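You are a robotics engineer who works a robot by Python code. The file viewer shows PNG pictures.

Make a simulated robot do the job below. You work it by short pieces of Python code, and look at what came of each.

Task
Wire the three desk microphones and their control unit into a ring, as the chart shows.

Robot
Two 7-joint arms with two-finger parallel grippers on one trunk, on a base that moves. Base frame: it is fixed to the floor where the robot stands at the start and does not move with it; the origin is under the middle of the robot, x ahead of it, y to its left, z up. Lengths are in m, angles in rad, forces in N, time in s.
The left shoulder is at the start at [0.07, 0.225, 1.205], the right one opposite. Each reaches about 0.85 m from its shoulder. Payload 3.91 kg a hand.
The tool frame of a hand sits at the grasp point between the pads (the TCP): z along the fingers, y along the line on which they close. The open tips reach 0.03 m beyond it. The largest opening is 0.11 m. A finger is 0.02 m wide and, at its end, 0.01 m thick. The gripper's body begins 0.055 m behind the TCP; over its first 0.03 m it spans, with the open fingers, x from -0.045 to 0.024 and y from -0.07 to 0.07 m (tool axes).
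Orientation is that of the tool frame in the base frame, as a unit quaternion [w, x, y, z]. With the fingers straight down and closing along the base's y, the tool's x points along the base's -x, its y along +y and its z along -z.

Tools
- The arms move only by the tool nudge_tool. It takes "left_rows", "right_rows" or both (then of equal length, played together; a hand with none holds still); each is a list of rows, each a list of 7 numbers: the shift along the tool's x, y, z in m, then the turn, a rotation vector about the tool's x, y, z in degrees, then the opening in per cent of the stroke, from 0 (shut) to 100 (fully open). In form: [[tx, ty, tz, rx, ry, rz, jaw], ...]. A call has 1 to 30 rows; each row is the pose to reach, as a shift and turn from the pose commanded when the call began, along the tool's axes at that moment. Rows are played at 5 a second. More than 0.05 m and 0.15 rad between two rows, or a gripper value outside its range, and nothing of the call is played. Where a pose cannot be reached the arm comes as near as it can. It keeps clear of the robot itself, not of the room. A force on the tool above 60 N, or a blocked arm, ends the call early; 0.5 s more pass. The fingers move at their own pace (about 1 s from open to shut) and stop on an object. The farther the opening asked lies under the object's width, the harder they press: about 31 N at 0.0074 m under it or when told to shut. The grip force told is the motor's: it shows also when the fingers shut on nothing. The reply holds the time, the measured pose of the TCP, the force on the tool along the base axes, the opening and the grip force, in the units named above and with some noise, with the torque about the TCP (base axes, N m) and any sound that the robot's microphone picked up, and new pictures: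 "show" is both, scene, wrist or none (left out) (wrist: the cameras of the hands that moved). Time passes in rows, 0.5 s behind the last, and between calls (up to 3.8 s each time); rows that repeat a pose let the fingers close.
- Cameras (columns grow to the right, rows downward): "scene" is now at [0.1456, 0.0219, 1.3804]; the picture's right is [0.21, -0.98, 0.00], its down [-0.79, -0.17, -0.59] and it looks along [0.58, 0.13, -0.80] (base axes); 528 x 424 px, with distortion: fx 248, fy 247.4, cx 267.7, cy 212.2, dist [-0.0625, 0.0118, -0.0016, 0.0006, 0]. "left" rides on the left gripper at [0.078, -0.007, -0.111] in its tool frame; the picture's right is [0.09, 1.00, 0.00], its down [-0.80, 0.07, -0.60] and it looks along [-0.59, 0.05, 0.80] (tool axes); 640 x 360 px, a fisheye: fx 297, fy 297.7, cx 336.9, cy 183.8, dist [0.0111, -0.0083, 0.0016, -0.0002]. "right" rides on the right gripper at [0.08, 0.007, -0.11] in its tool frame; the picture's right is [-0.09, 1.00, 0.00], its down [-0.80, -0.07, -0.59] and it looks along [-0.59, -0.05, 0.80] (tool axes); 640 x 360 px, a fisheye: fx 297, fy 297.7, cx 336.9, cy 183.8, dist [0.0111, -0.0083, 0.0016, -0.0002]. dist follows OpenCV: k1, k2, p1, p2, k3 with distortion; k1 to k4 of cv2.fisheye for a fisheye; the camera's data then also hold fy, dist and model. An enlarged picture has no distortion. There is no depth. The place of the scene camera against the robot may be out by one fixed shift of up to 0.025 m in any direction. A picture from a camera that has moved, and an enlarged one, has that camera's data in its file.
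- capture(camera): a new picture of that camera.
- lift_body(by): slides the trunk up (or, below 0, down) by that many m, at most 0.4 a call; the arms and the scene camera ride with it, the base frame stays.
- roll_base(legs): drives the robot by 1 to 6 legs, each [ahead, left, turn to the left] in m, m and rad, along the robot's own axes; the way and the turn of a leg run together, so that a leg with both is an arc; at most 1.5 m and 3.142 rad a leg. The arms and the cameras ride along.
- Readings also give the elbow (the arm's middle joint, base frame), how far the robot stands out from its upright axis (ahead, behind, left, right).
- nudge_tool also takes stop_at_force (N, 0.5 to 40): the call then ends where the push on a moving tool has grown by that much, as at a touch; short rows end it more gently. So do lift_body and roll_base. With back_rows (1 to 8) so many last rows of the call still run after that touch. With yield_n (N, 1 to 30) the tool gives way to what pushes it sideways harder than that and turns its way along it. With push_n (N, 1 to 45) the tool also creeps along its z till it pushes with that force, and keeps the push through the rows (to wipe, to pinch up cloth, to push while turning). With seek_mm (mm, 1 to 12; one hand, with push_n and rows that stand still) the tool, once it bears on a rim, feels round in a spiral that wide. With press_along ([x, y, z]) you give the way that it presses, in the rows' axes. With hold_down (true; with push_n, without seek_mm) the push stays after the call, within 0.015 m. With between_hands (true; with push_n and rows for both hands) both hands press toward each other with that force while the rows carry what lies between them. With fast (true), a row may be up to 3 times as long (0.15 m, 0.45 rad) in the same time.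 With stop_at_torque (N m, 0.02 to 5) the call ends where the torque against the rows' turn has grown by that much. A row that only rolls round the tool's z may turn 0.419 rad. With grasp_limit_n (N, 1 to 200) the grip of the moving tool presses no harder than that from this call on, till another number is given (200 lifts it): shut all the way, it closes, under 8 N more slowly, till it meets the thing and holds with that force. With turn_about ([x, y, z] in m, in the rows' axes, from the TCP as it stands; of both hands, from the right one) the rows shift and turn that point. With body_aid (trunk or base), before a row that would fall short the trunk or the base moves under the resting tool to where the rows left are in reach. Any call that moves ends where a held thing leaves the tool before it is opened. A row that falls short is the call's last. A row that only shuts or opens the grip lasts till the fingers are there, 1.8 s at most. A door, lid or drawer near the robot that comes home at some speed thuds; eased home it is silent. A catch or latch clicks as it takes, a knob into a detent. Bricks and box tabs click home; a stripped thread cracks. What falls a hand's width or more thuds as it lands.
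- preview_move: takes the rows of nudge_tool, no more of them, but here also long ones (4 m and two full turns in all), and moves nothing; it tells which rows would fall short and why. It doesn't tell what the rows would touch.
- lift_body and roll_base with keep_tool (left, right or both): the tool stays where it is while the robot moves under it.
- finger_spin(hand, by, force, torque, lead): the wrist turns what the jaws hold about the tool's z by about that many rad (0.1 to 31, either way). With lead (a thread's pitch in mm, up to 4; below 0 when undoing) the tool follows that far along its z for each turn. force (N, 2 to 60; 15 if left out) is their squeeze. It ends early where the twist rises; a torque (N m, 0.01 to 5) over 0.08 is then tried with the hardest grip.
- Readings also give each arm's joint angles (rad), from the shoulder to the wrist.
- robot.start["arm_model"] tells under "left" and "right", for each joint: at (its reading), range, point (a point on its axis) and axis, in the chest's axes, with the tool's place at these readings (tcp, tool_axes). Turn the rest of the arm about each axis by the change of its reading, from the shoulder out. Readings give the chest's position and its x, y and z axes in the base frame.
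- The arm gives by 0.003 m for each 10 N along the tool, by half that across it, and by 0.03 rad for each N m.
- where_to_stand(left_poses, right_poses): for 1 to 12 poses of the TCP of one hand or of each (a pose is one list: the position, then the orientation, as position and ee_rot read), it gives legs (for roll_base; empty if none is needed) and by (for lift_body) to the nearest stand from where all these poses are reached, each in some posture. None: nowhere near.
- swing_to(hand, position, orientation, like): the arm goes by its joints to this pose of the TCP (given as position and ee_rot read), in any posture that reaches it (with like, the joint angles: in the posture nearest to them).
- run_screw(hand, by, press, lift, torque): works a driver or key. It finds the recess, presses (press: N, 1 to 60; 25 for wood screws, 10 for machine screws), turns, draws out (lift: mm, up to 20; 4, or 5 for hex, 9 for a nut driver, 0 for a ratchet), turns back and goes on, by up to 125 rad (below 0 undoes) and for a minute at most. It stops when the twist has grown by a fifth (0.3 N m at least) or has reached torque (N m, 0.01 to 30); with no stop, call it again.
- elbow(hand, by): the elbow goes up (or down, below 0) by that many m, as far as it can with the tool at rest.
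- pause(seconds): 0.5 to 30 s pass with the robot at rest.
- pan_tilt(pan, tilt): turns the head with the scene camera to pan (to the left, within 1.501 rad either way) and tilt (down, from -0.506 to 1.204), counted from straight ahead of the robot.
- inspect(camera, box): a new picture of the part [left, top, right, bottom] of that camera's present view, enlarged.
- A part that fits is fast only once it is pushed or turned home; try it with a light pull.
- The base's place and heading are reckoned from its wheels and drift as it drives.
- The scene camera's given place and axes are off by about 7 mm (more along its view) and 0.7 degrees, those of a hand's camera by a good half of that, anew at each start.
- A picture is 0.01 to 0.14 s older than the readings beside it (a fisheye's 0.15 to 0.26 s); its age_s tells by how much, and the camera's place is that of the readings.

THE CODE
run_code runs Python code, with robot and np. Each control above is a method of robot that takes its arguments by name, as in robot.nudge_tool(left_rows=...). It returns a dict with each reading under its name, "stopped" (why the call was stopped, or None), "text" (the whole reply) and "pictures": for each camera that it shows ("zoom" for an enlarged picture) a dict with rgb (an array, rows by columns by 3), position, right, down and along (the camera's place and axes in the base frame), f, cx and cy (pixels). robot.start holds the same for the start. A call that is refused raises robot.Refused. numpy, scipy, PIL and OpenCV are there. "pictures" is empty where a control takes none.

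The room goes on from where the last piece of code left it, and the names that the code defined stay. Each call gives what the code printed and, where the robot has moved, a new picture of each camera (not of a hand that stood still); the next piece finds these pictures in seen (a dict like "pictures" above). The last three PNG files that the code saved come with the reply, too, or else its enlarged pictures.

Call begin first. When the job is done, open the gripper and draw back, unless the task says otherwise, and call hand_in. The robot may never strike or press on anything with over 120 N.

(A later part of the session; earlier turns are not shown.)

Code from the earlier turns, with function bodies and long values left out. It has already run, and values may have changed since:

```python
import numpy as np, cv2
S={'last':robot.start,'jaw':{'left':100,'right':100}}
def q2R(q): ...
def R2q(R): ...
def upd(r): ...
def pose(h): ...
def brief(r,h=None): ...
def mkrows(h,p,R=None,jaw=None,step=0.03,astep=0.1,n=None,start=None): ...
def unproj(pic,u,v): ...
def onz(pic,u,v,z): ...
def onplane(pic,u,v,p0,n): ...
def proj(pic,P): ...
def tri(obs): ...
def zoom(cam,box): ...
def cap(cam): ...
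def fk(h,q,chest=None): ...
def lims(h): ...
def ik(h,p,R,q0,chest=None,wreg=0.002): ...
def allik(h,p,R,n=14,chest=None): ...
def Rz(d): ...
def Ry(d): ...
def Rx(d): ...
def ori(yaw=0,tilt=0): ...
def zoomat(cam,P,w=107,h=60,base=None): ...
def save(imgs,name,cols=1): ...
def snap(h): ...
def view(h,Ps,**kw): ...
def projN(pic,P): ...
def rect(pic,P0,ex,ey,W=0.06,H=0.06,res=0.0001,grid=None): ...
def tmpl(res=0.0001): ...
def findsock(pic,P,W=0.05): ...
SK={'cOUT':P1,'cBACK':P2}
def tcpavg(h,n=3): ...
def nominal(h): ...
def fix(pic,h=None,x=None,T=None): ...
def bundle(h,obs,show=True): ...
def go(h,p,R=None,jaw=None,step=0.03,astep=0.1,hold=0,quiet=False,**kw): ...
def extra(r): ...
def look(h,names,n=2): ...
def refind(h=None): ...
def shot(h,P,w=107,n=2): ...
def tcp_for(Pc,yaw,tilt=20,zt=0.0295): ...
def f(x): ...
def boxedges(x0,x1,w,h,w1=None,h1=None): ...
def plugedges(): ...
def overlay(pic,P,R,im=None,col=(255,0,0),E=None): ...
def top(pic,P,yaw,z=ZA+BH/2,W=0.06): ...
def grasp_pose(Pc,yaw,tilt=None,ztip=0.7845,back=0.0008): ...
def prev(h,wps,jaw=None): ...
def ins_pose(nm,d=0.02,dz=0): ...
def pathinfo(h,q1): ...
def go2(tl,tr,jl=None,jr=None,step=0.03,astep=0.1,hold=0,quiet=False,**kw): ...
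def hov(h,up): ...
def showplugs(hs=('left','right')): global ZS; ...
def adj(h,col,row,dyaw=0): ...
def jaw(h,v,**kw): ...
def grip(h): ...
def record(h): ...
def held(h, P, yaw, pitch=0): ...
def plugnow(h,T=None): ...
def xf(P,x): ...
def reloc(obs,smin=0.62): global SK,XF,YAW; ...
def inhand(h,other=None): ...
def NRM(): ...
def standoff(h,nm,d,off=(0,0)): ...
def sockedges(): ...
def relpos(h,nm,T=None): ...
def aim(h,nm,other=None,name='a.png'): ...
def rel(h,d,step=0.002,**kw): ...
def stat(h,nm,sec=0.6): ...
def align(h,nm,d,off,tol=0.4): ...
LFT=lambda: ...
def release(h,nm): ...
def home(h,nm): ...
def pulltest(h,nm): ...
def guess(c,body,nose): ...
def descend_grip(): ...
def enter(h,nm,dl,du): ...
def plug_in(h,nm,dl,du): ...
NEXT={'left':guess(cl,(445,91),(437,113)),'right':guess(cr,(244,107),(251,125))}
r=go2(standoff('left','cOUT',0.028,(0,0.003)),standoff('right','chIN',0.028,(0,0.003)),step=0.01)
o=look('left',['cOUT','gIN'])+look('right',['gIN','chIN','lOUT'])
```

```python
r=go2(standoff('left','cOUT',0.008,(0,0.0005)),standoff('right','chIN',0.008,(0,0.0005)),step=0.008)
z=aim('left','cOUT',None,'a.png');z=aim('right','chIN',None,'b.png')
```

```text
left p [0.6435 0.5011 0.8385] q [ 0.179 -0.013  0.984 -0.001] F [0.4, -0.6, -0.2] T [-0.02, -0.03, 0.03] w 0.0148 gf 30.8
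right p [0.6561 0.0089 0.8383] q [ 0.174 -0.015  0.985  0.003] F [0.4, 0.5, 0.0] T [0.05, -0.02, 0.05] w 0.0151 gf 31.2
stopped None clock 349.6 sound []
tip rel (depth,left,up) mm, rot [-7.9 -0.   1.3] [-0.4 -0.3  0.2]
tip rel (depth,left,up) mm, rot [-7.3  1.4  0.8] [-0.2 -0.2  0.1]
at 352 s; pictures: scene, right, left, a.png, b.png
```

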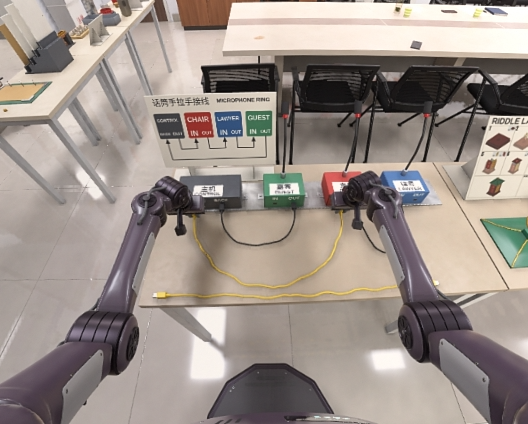

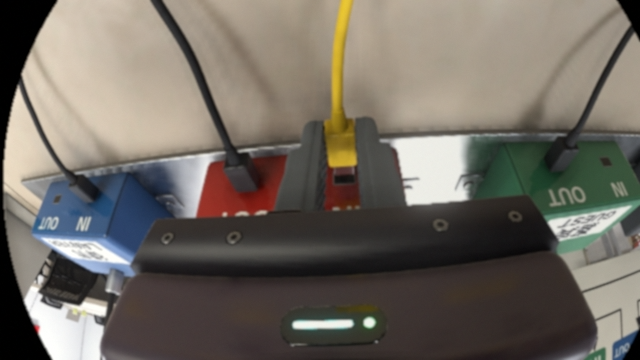

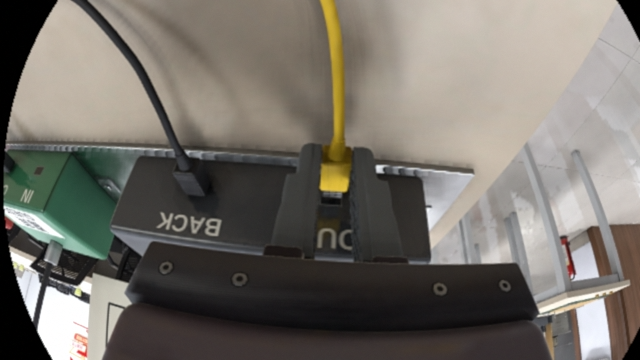

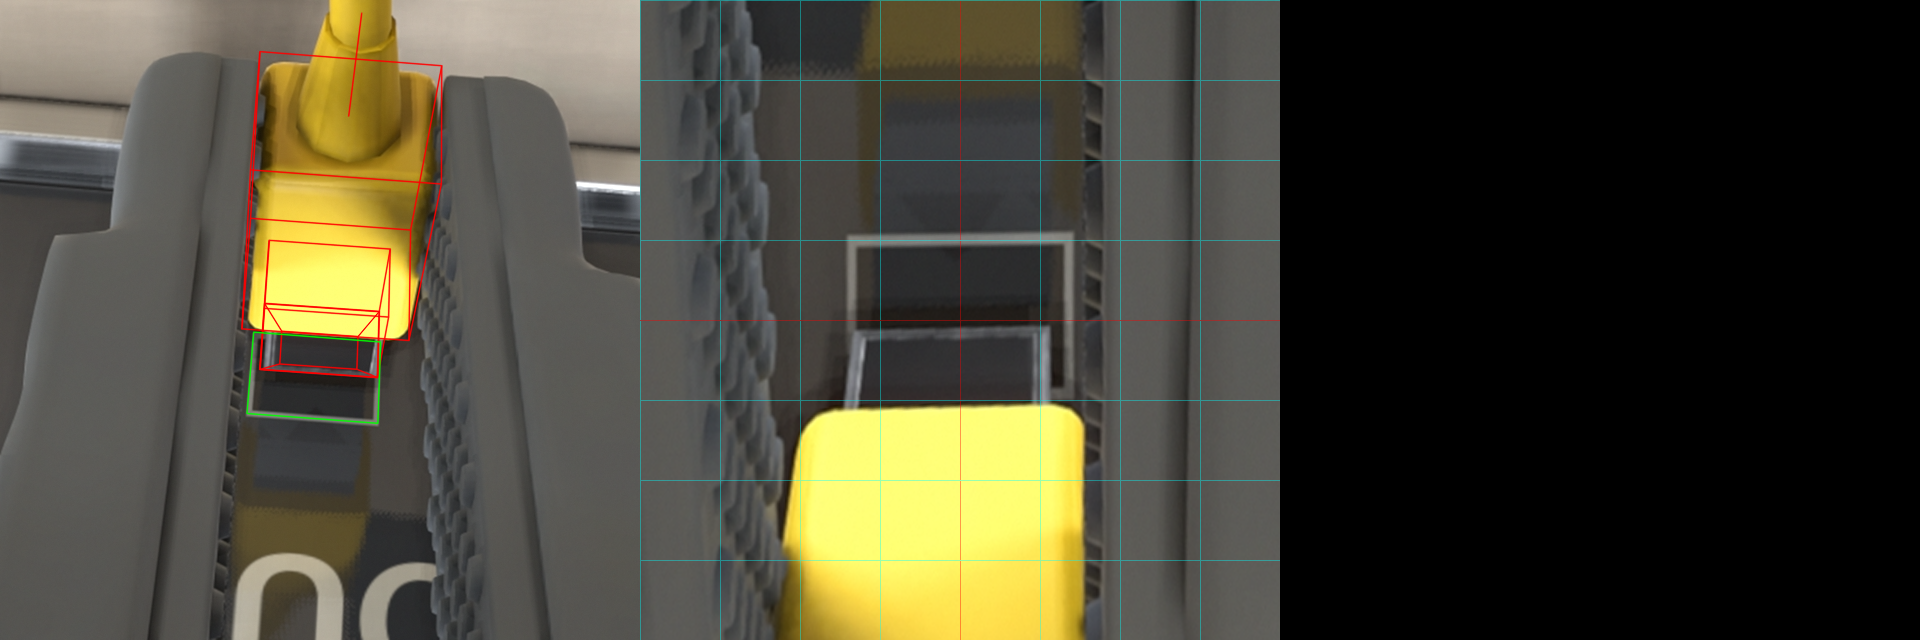

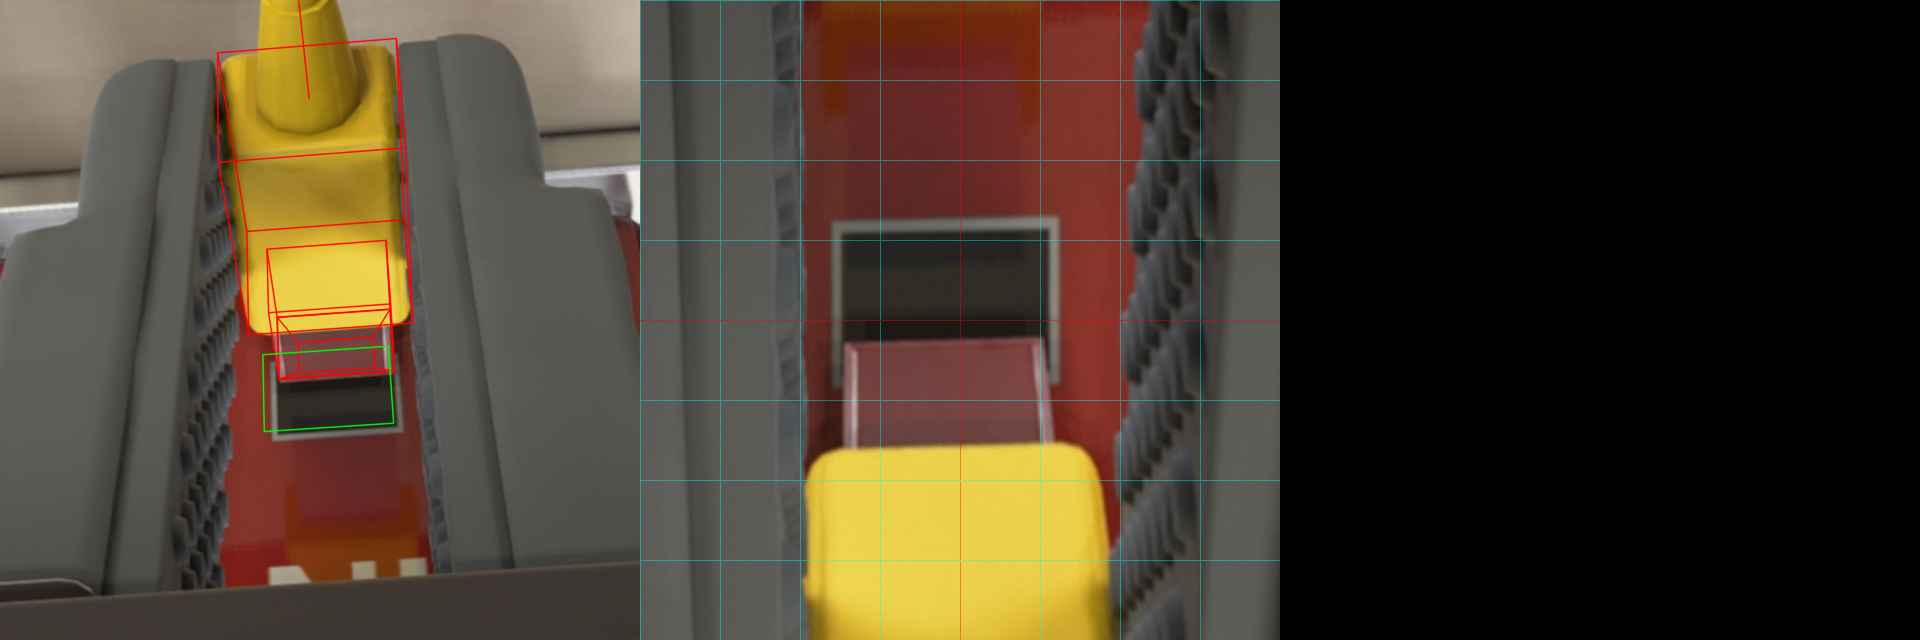

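```python
okl=plug_in('left','cOUT',0.0,-0.0008)
if okl:
    release('left','cOUT')
    okr=plug_in('right','chIN',-0.0003,0.0003)
save([shot('left',SK['cOUT']-NRM()*0.012)],'a.png');z=aim('right','chIN',None,'b.png')
```

```text
!! stopped in row 16 (left hand): the force on the tool changed by as much as was asked; the commanded pose now lies on the row's line, as far along as the tool got
tip [ 6.5  0.  -0.6] [-0.3  0.   0.1] F [-1.8 -0.7  0.6] T [-0.01, -0.03, 0.02] w 0.0148
  !! heard: snap
tip [12.5  0.4  0.6] [-0.2  1.3 -0. ] F [-21.   -0.9   5.5] T [-0.09, 0.43, -0.02] w 0.0148
tip [12.5  0.4  0.7] [-0.2  1.2  0.1] F [-14.9  -0.1   1.8] T [-0.01, 0.4, 0.03] w 0.0148
tip [12.5  0.4  0.7] [-0.2  1.2  0.1] F [-11.2  -0.7   1.2] T [0.0, 0.37, 0.02] w 0.0148
tip [12.6  0.3  0.8] [-0.1  0.8  0.1] F [-7.4  1.8 -2.4] T [0.01, 0.31, 0.03] w 0.0148
tip [12.6  0.3  0.8] [-0.3  0.4 -0. ] F [-2.8  0.2 -1.2] T [0.02, 0.21, 0.02] w 0.0148
tip [12.5  0.5  0.8] [-0.2  0.3  0.1] F [ 2.  -0.6 -2.9] T [-0.04, 0.09, 0.02] w 0.0148
tip [12.5  0.5  0.8] [-0.2  0.3  0.1] F [ 2.5 -0.4 -2.4] T [0.01, 0.07, 0.0] w 0.0148
tip [12.5  0.5  0.8] [-0.2  0.3  0.1] F [-3.7 -0.9  0.3] T [0.02, 0.1, -0.01] w 0.0148
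  !! stopped in row 17 (right hand): the force on the tool changed by as much as was asked; the commanded pose now lies on the row's line, as far along as the tool got
tip [8.5 0.3 0.8] [-0.3 -0.   0.2] F [-2.3  0.2 -1.2] T [0.06, 0.1, -0.02] w 0.0151
  !! heard: snap
  !! stopped in row 15 (right hand): the force on the tool changed by as much as was asked; the commanded pose now lies on the row's line, as far along as the tool got
tip [13.6  0.4  0.2] [-0.5  0.2 -0.1] F [-6.3 -0.3 -0.2] T [-0.01, 0.09, -0.05] w 0.0151
tip [13.6  0.5  0.3] [-0.5  0.1 -0.1] F [-1.6 -3.1 -2.2] T [-0.05, 0.15, -0.07] w 0.0151
tip [13.7  0.5  0.4] [-0.6 -0.  -0.1] F [-2.  -2.1 -3.2] T [-0.07, 0.13, -0.09] w 0.0151
tip [13.9  1.6  1.6] [-0.5 -0.4  0.1] F [ 2.9 -0.6 -1.5] T [-0.05, -0.02, -0.05] w 0.0151
tip [13.8  1.5  1.5] [-0.6 -0.   0. ] F [-3.4 -1.2  2.4] T [-0.03, 0.05, 0.02] w 0.0151
tip rel (depth,left,up) mm, rot [13.7  1.6  1.3] [-0.5  0.2  0.1]
at 393 s; pictures: scene, right, left, a.png, b.png
```

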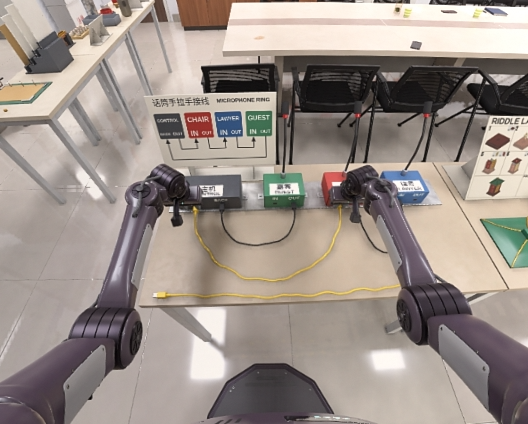

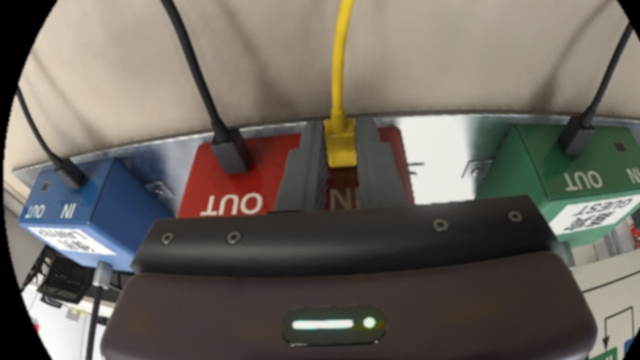

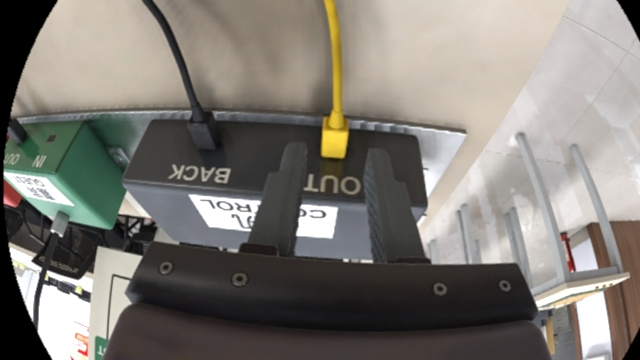

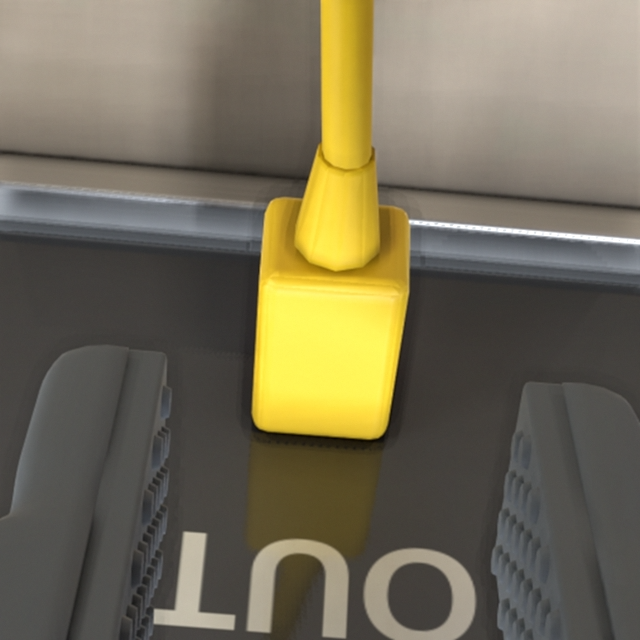

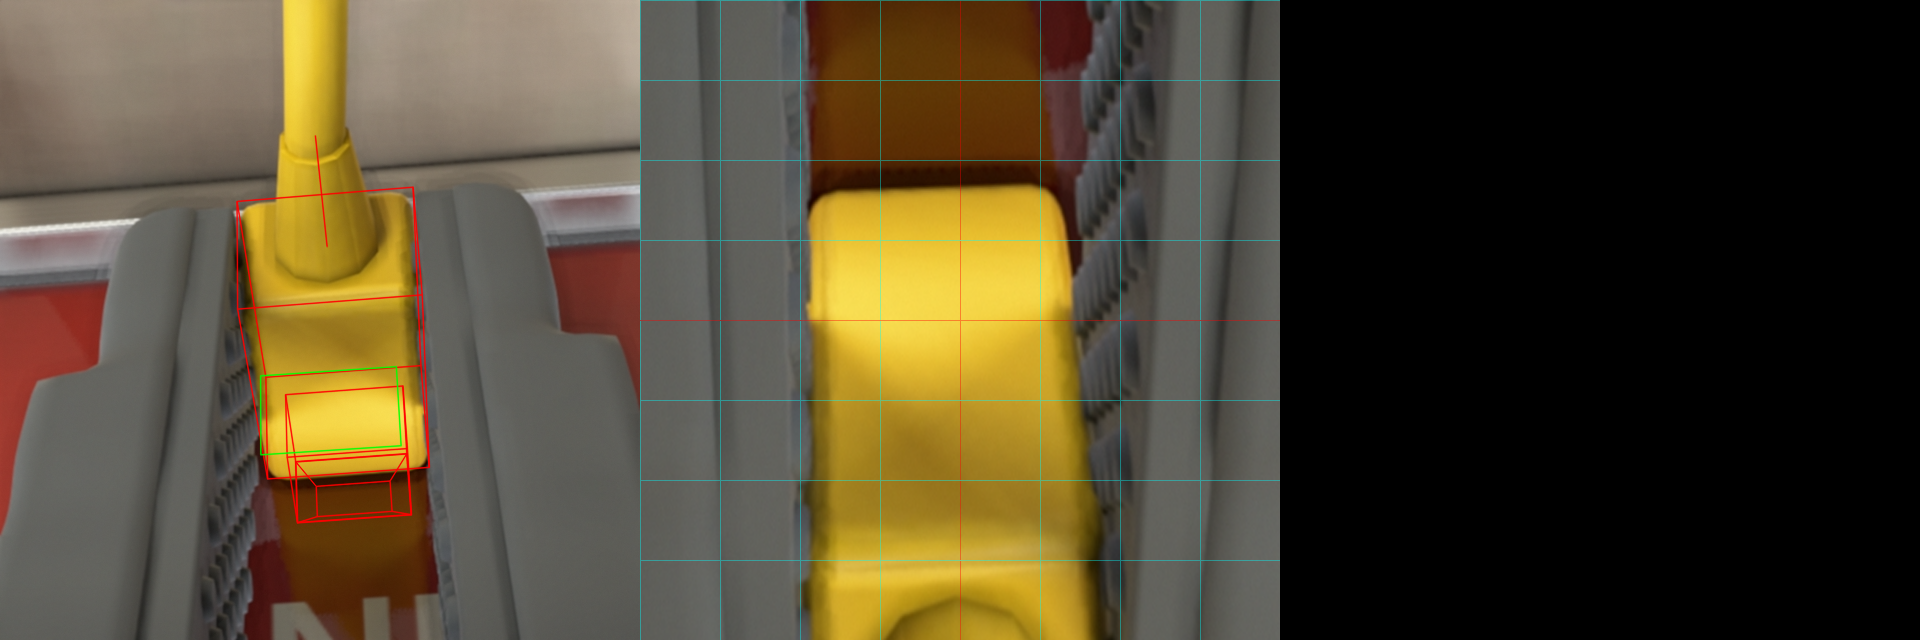

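```python
release('right','chIN')
by=S['last']['robot x, y, heading'][1]
r=go2((np.array([0.58,by+0.28,0.89]),ori(30,20)),(np.array([0.58,by-0.28,0.89]),ori(-30,20)),jl=32,jr=32)
r=upd(robot.roll_base(legs=[[-0.11,-0.085,0]]));extra(r);print(r['robot x, y, heading'],r['chest position'])
PL={'left':(NEXT['left'][0],90.),'right':(NEXT['right'][0],-88.)}
r=go2(hov('left',0.07),hov('right',0.07))
r=go2(hov('left',0.02),hov('right',0.02),jl=28,jr=28,step=0.012)
print(r['left_joint angles'],r['right_joint angles'])
showplugs()
```

```text
left p [0.5793 0.5314 0.8899] q [ 0.17  -0.257  0.95   0.044] F [0.3, -0.1, -1.2] T [0.03, -0.01, -0.01] w 0.0347 gf 0.1
right p [ 0.5795 -0.0295  0.8924] q [ 0.17   0.256  0.95  -0.046] F [0.7, -0.2, 0.3] T [0.01, 0.03, 0.05] w 0.0348 gf 0.1
stopped None clock 398.0 sound []
[-0.1129, 0.1644, -0.002] [-0.1071, 0.1653, 1.3037]
left p [0.3872 0.5494 0.8817] q [ 0.124 -0.695  0.698  0.121] F [-0.7, 0.1, 0.1] T [0.01, 0.01, 0.03] w 0.0347 gf 0.1
right p [ 0.4097 -0.2105  0.8811] q [ 0.123  0.685  0.708 -0.12 ] F [-1.1, 0.0, 0.2] T [-0.02, -0.01, 0.01] w 0.0348 gf 0.1
stopped None clock 402.6 sound []
left p [0.3858 0.547  0.8334] q [-0.121  0.698 -0.695 -0.124] F [0.5, -1.1, 0.5] T [0.04, -0.03, -0.02] w 0.031 gf 0.1
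right p [ 0.4102 -0.2125  0.8337] q [ 0.129  0.683  0.709 -0.121] F [-0.1, 0.2, 0.3] T [-0.01, 0.01, -0.03] w 0.0307 gf 0.1
stopped None clock 404.1 sound []
[0.169, 0.337, -0.126, 1.436, 0.216, -1.599, 1.429] [0.251, 0.319, -0.188, 1.344, 0.361, -1.56, 1.278]
at 406 s; pictures: scene, right, left, a.png
```

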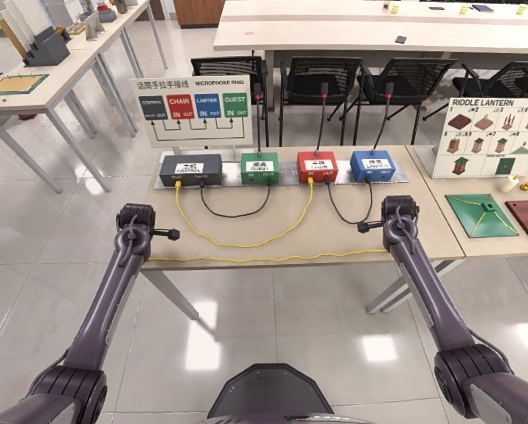

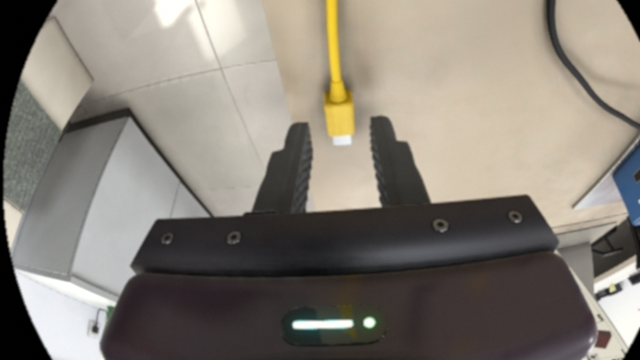

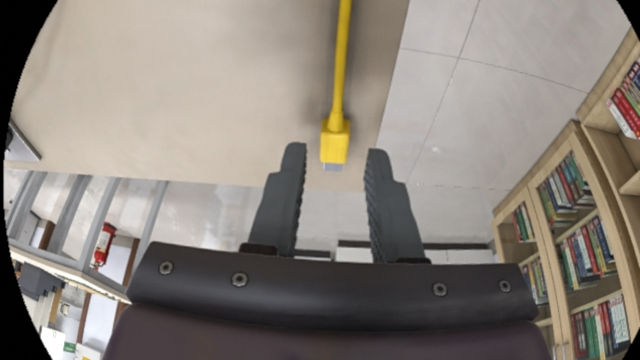

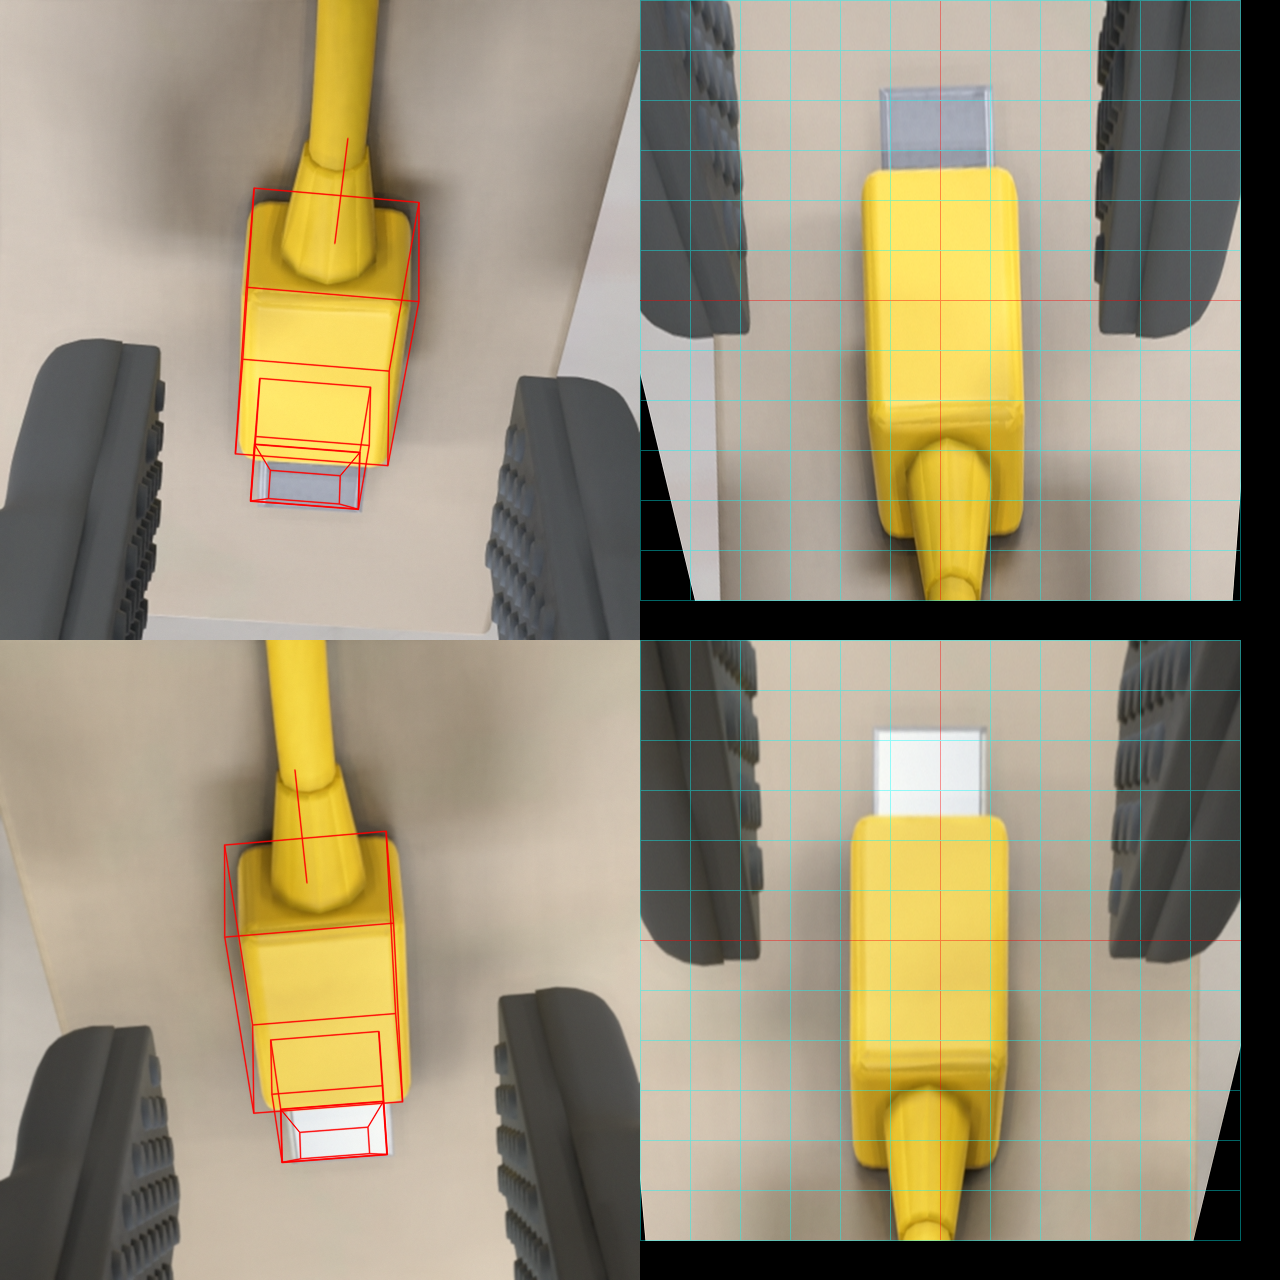

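```python
adj('left',304,294,1.5);adj('right',289,302)
descend_grip()
showplugs()
```

```text
left (array([0.3875, 0.5598, 0.787 ]), 91.5)
right (array([ 0.4114, -0.2227,  0.787 ]), -88.0)
left p [0.3879 0.5486 0.8133] q [-0.118  0.704 -0.689 -0.125] F [0.1, -1.3, 0.4] T [0.0, 0.01, -0.01] w 0.031 gf 0.2
stopped None clock 408.1 sound []
tip [0.3875 0.5588 0.7851]
right p [ 0.4111 -0.2098  0.813 ] q [ 0.125  0.683  0.71  -0.119] F [-0.1, -0.5, -0.1] T [0.01, -0.02, -0.01] w 0.0307 gf 0.1
stopped None clock 410.0 sound []
tip [ 0.4115 -0.22    0.7848]
left p [0.3878 0.5489 0.8138] q [-0.118  0.704 -0.689 -0.125] F [-0.1, 0.2, -0.5] T [0.0, 0.02, -0.02] w 0.0148 gf 27.7
right p [ 0.4113 -0.2105  0.813 ] q [ 0.123  0.685  0.708 -0.122] F [0.3, -0.4, -0.1] T [-0.03, 0.01, 0.01] w 0.0149 gf 30.9
stopped None clock 413.1 sound []
at 415 s; pictures: scene, right, left, a.png
```

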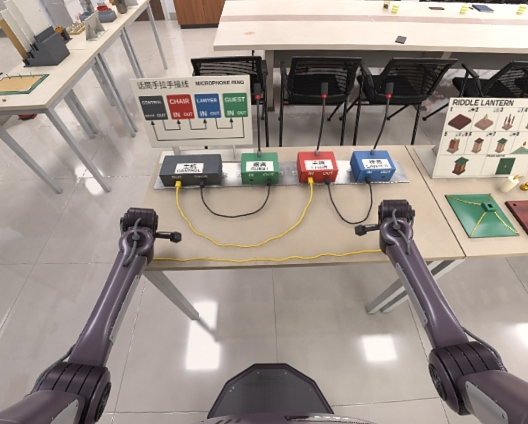

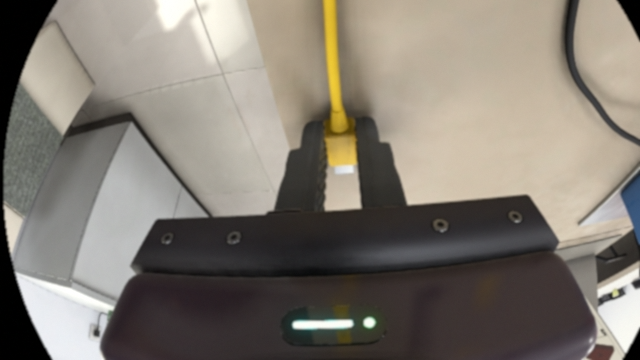

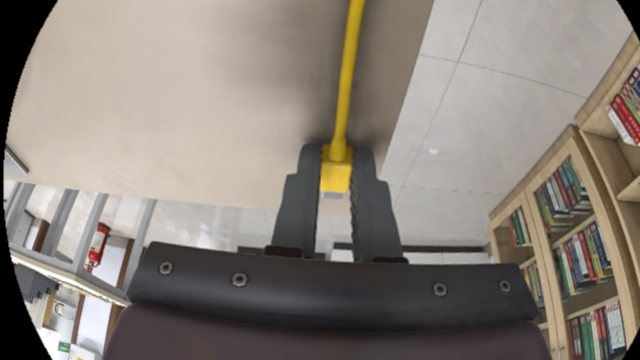

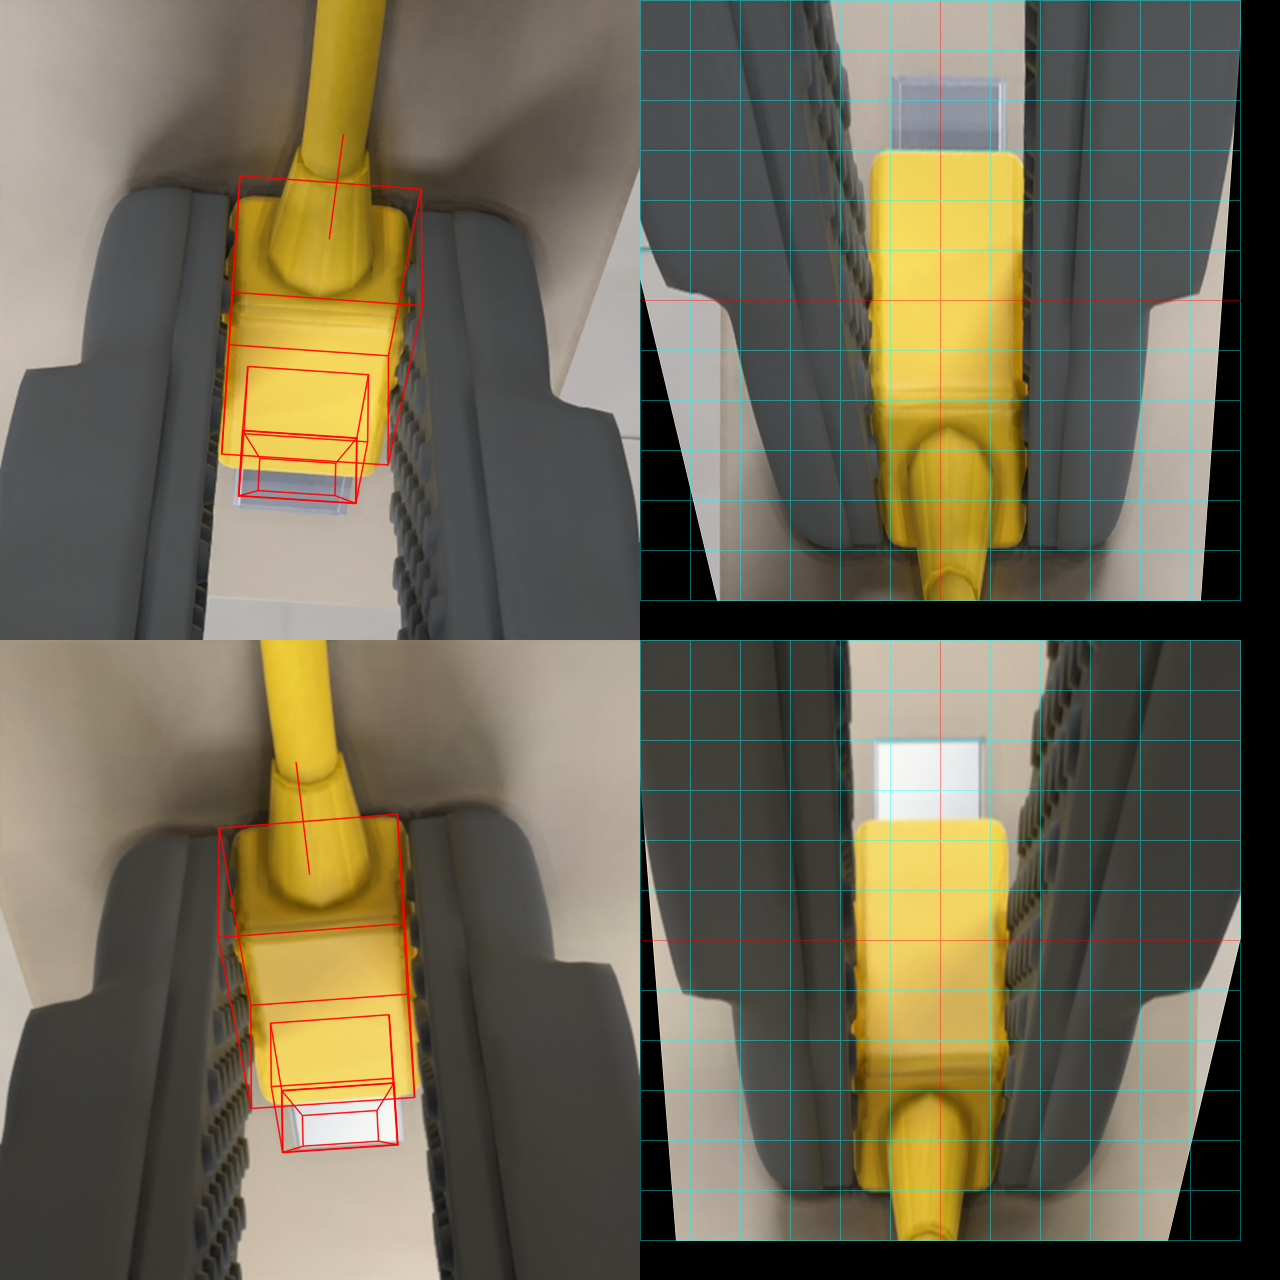

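```python
adj('left',308,278,0.4);adj('right',291,306)
record('left');record('right')
r=go2(held('left',[0.405,0.55,0.865],88),held('right',[0.425,-0.212,0.865],-86),step=0.015)
r=go2(held('left',[0.495,0.51,0.895],50),held('right',[0.51,-0.175,0.895],-50),step=0.015,astep=0.07)
r=upd(robot.roll_base(legs=[[0.0,-0.185,0]]));extra(r);brief(r);print(r['robot x, y, heading'])
```

```text
left (array([0.3883, 0.562 , 0.787 ]), 91.9)
right (array([ 0.4123, -0.2221,  0.787 ]), -88.0)
left in tool [-0.0033 -0.001   0.0296] [-0.351  -0.2036  0.6045]
right in tool [-0.0021  0.0007  0.0284] [ 0.2429 -0.054   0.151 ]
left p [0.4032 0.5364 0.8914] q [ 0.124 -0.681  0.711  0.121] F [0.7, -0.1, -0.9] T [0.01, -0.03, 0.05] w 0.0148 gf 27.8
right p [ 0.4238 -0.2011  0.89  ] q [ 0.125  0.671  0.721 -0.12 ] F [0.4, 0.7, -0.3] T [-0.01, 0.0, -0.04] w 0.0148 gf 30.8
stopped None clock 416.9 sound []
left p [0.4859 0.4991 0.9213] q [ 0.155 -0.412  0.894  0.077] F [0.5, -0.3, -0.1] T [0.0, 0.0, -0.04] w 0.0148 gf 26.9
right p [ 0.5029 -0.1667  0.9229] q [ 0.156  0.42   0.891 -0.075] F [-0.3, 0.1, 1.0] T [0.0, -0.01, 0.02] w 0.0149 gf 30.8
stopped None clock 419.3 sound []
left p [0.4873 0.3114 0.9225] q [ 0.156 -0.408  0.896  0.075] F [0.4, 0.9, -0.6] T [-0.02, -0.01, -0.02] w 0.0148 gf 27.0
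right p [ 0.5027 -0.3561  0.9223] q [ 0.157  0.421  0.89  -0.075] F [-0.3, -0.3, 0.4] T [0.01, 0.0, -0.03] w 0.0149 gf 30.4
stopped None clock 421.3 sound []
[-0.112, -0.0258, -0.001]
at 421 s; pictures: scene, right, left
```

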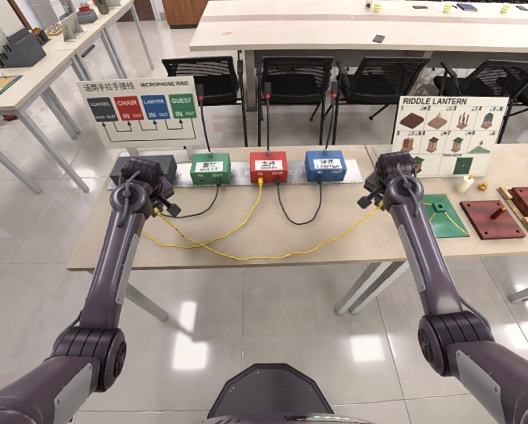

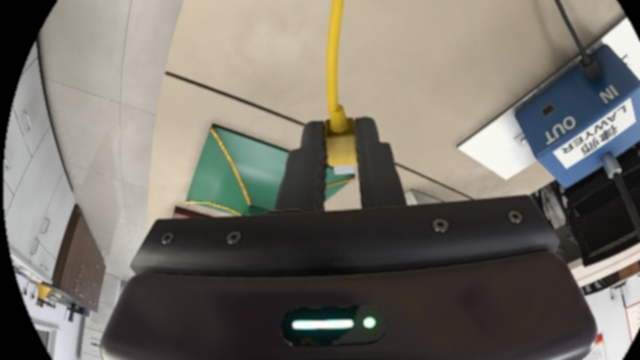

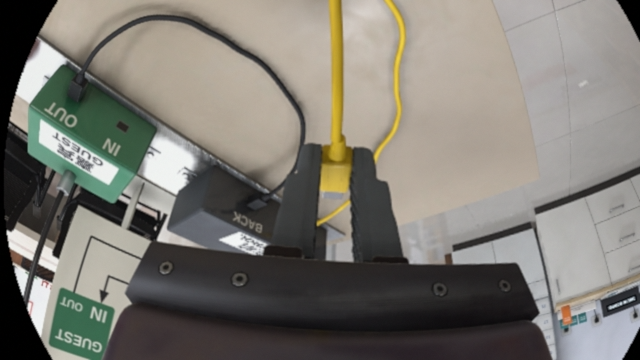

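```python
r=upd(robot.roll_base(legs=[[0.11,0.0,0]]));extra(r);brief(r);print(r['robot x, y, heading'])
r=go2(standoff('left','gIN',0.03,(0,0.05)),standoff('right','lOUT',0.03,(0,0.05)),step=0.012,astep=0.07)
r=go2(standoff('left','gIN',0.028,(0,0.003)),standoff('right','lOUT',0.028,(0,0.003)),step=0.01)
o=look('left',['gIN'])+look('right',['lOUT'])
reloc(o)
save([k['im'] for k in o],'b.png',8)
save(inhand('left')+inhand('right'),'a.png',2)
```

```text
left p [0.6001 0.3102 0.9218] q [ 0.156 -0.408  0.897  0.075] F [0.0, -0.8, -0.7] T [0.02, 0.02, -0.01] w 0.0148 gf 27.5
right p [ 0.6125 -0.3546  0.9223] q [ 0.157  0.421  0.89  -0.075] F [0.7, 0.8, -0.1] T [0.03, -0.02, -0.02] w 0.0148 gf 30.8
stopped None clock 423.3 sound []
[-0.0028, -0.0197, -0.004]
left p [0.6245 0.2287 0.8881] q [ 0.171 -0.008  0.985  0.004] F [-0.6, -0.7, 0.3] T [0.05, 0.02, -0.01] w 0.0148 gf 27.6
right p [ 0.642  -0.2756  0.8879] q [ 0.174 -0.015  0.985  0.002] F [-0.5, -0.4, 0.1] T [-0.01, -0.02, 0.01] w 0.0149 gf 30.8
stopped None clock 426.5 sound []
left p [0.6299 0.2282 0.8399] q [ 0.173 -0.008  0.985  0.004] F [1.1, -0.1, -0.1] T [0.01, -0.01, -0.01] w 0.0148 gf 27.3
right p [ 0.6446 -0.2783  0.8422] q [ 0.173 -0.009  0.985  0.001] F [0.5, -0.3, 0.4] T [0.01, -0.04, -0.01] w 0.0149 gf 30.8
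stopped None clock 428.0 sound []
85 gIN 0.78 [0.6961 0.2264 0.8123]
86 lOUT 0.93 [ 0.7099 -0.2751  0.8148]
XF [ 0.0069 -0.0029 -0.0003  0.0023] YAW 1.752632615620322 res [ 0.8  0.1 -0.9  0.1 -0.2  0.2]
at 432 s; pictures: scene, right, left, b.png, a.png
```

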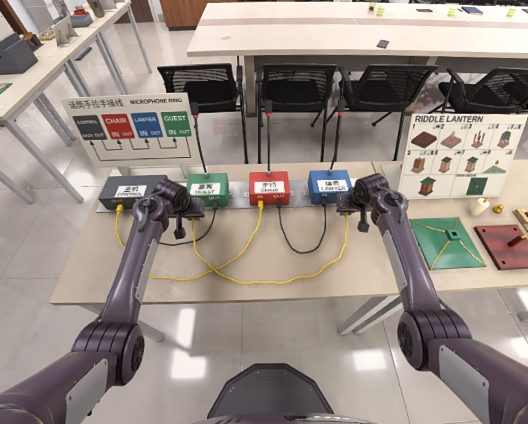

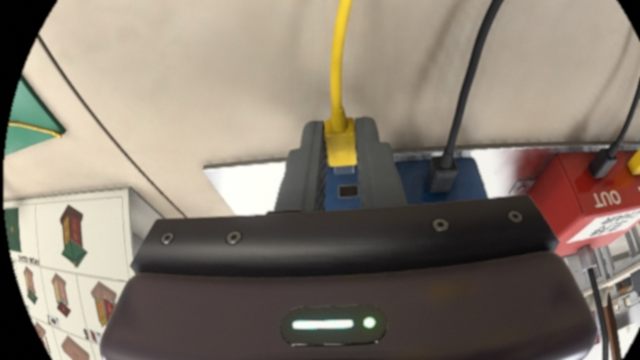

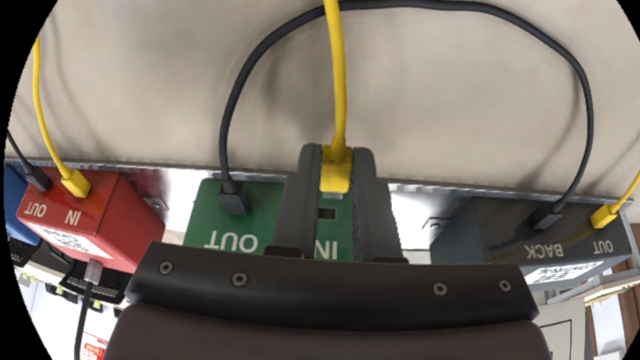

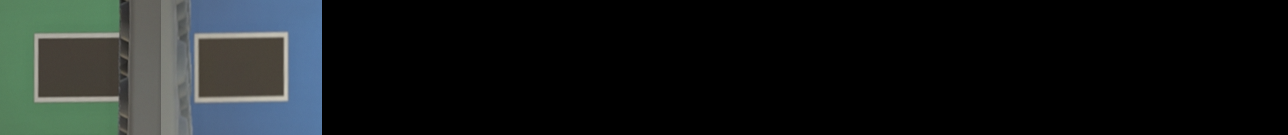

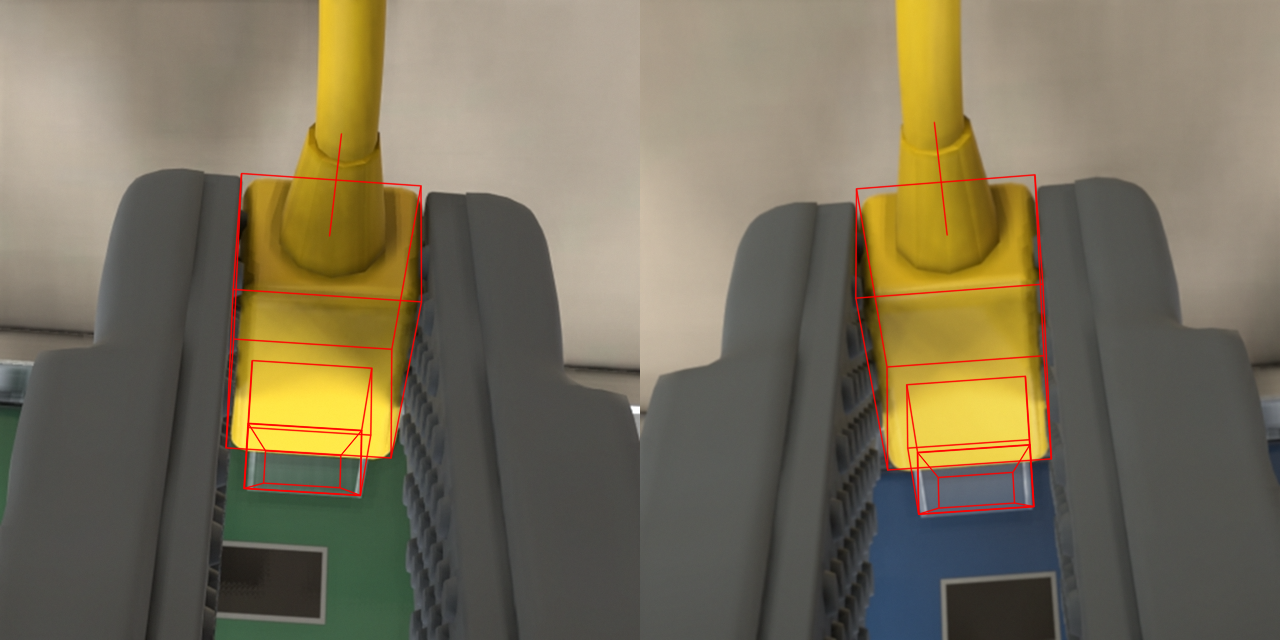

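```python
r=go2(standoff('left','gIN',0.008,(0,0.0005)),standoff('right','lOUT',0.008,(0,0.0005)),step=0.008)
z=aim('left','gIN',None,'a.png');z=aim('right','lOUT',None,'b.png')
```

```text
left p [0.6514 0.2262 0.8403] q [ 0.172 -0.008  0.985  0.004] F [-0.1, 0.4, -0.1] T [0.01, -0.01, 0.01] w 0.0148 gf 27.1
right p [ 0.6686 -0.2787  0.8374] q [ 0.172 -0.014  0.985 -0.004] F [-0.1, -0.6, -0.4] T [-0.02, 0.02, 0.02] w 0.0148 gf 30.6
stopped None clock 433.3 sound []
tip rel (depth,left,up) mm, rot [-8.4 -0.6  2.5] [-0.1 -0.  -0.2]
tip rel (depth,left,up) mm, rot [-7.7 -1.3 -0.8] [-0.5  0.1 -0.1]
at 435 s; pictures: scene, right, left, a.png, b.png
```

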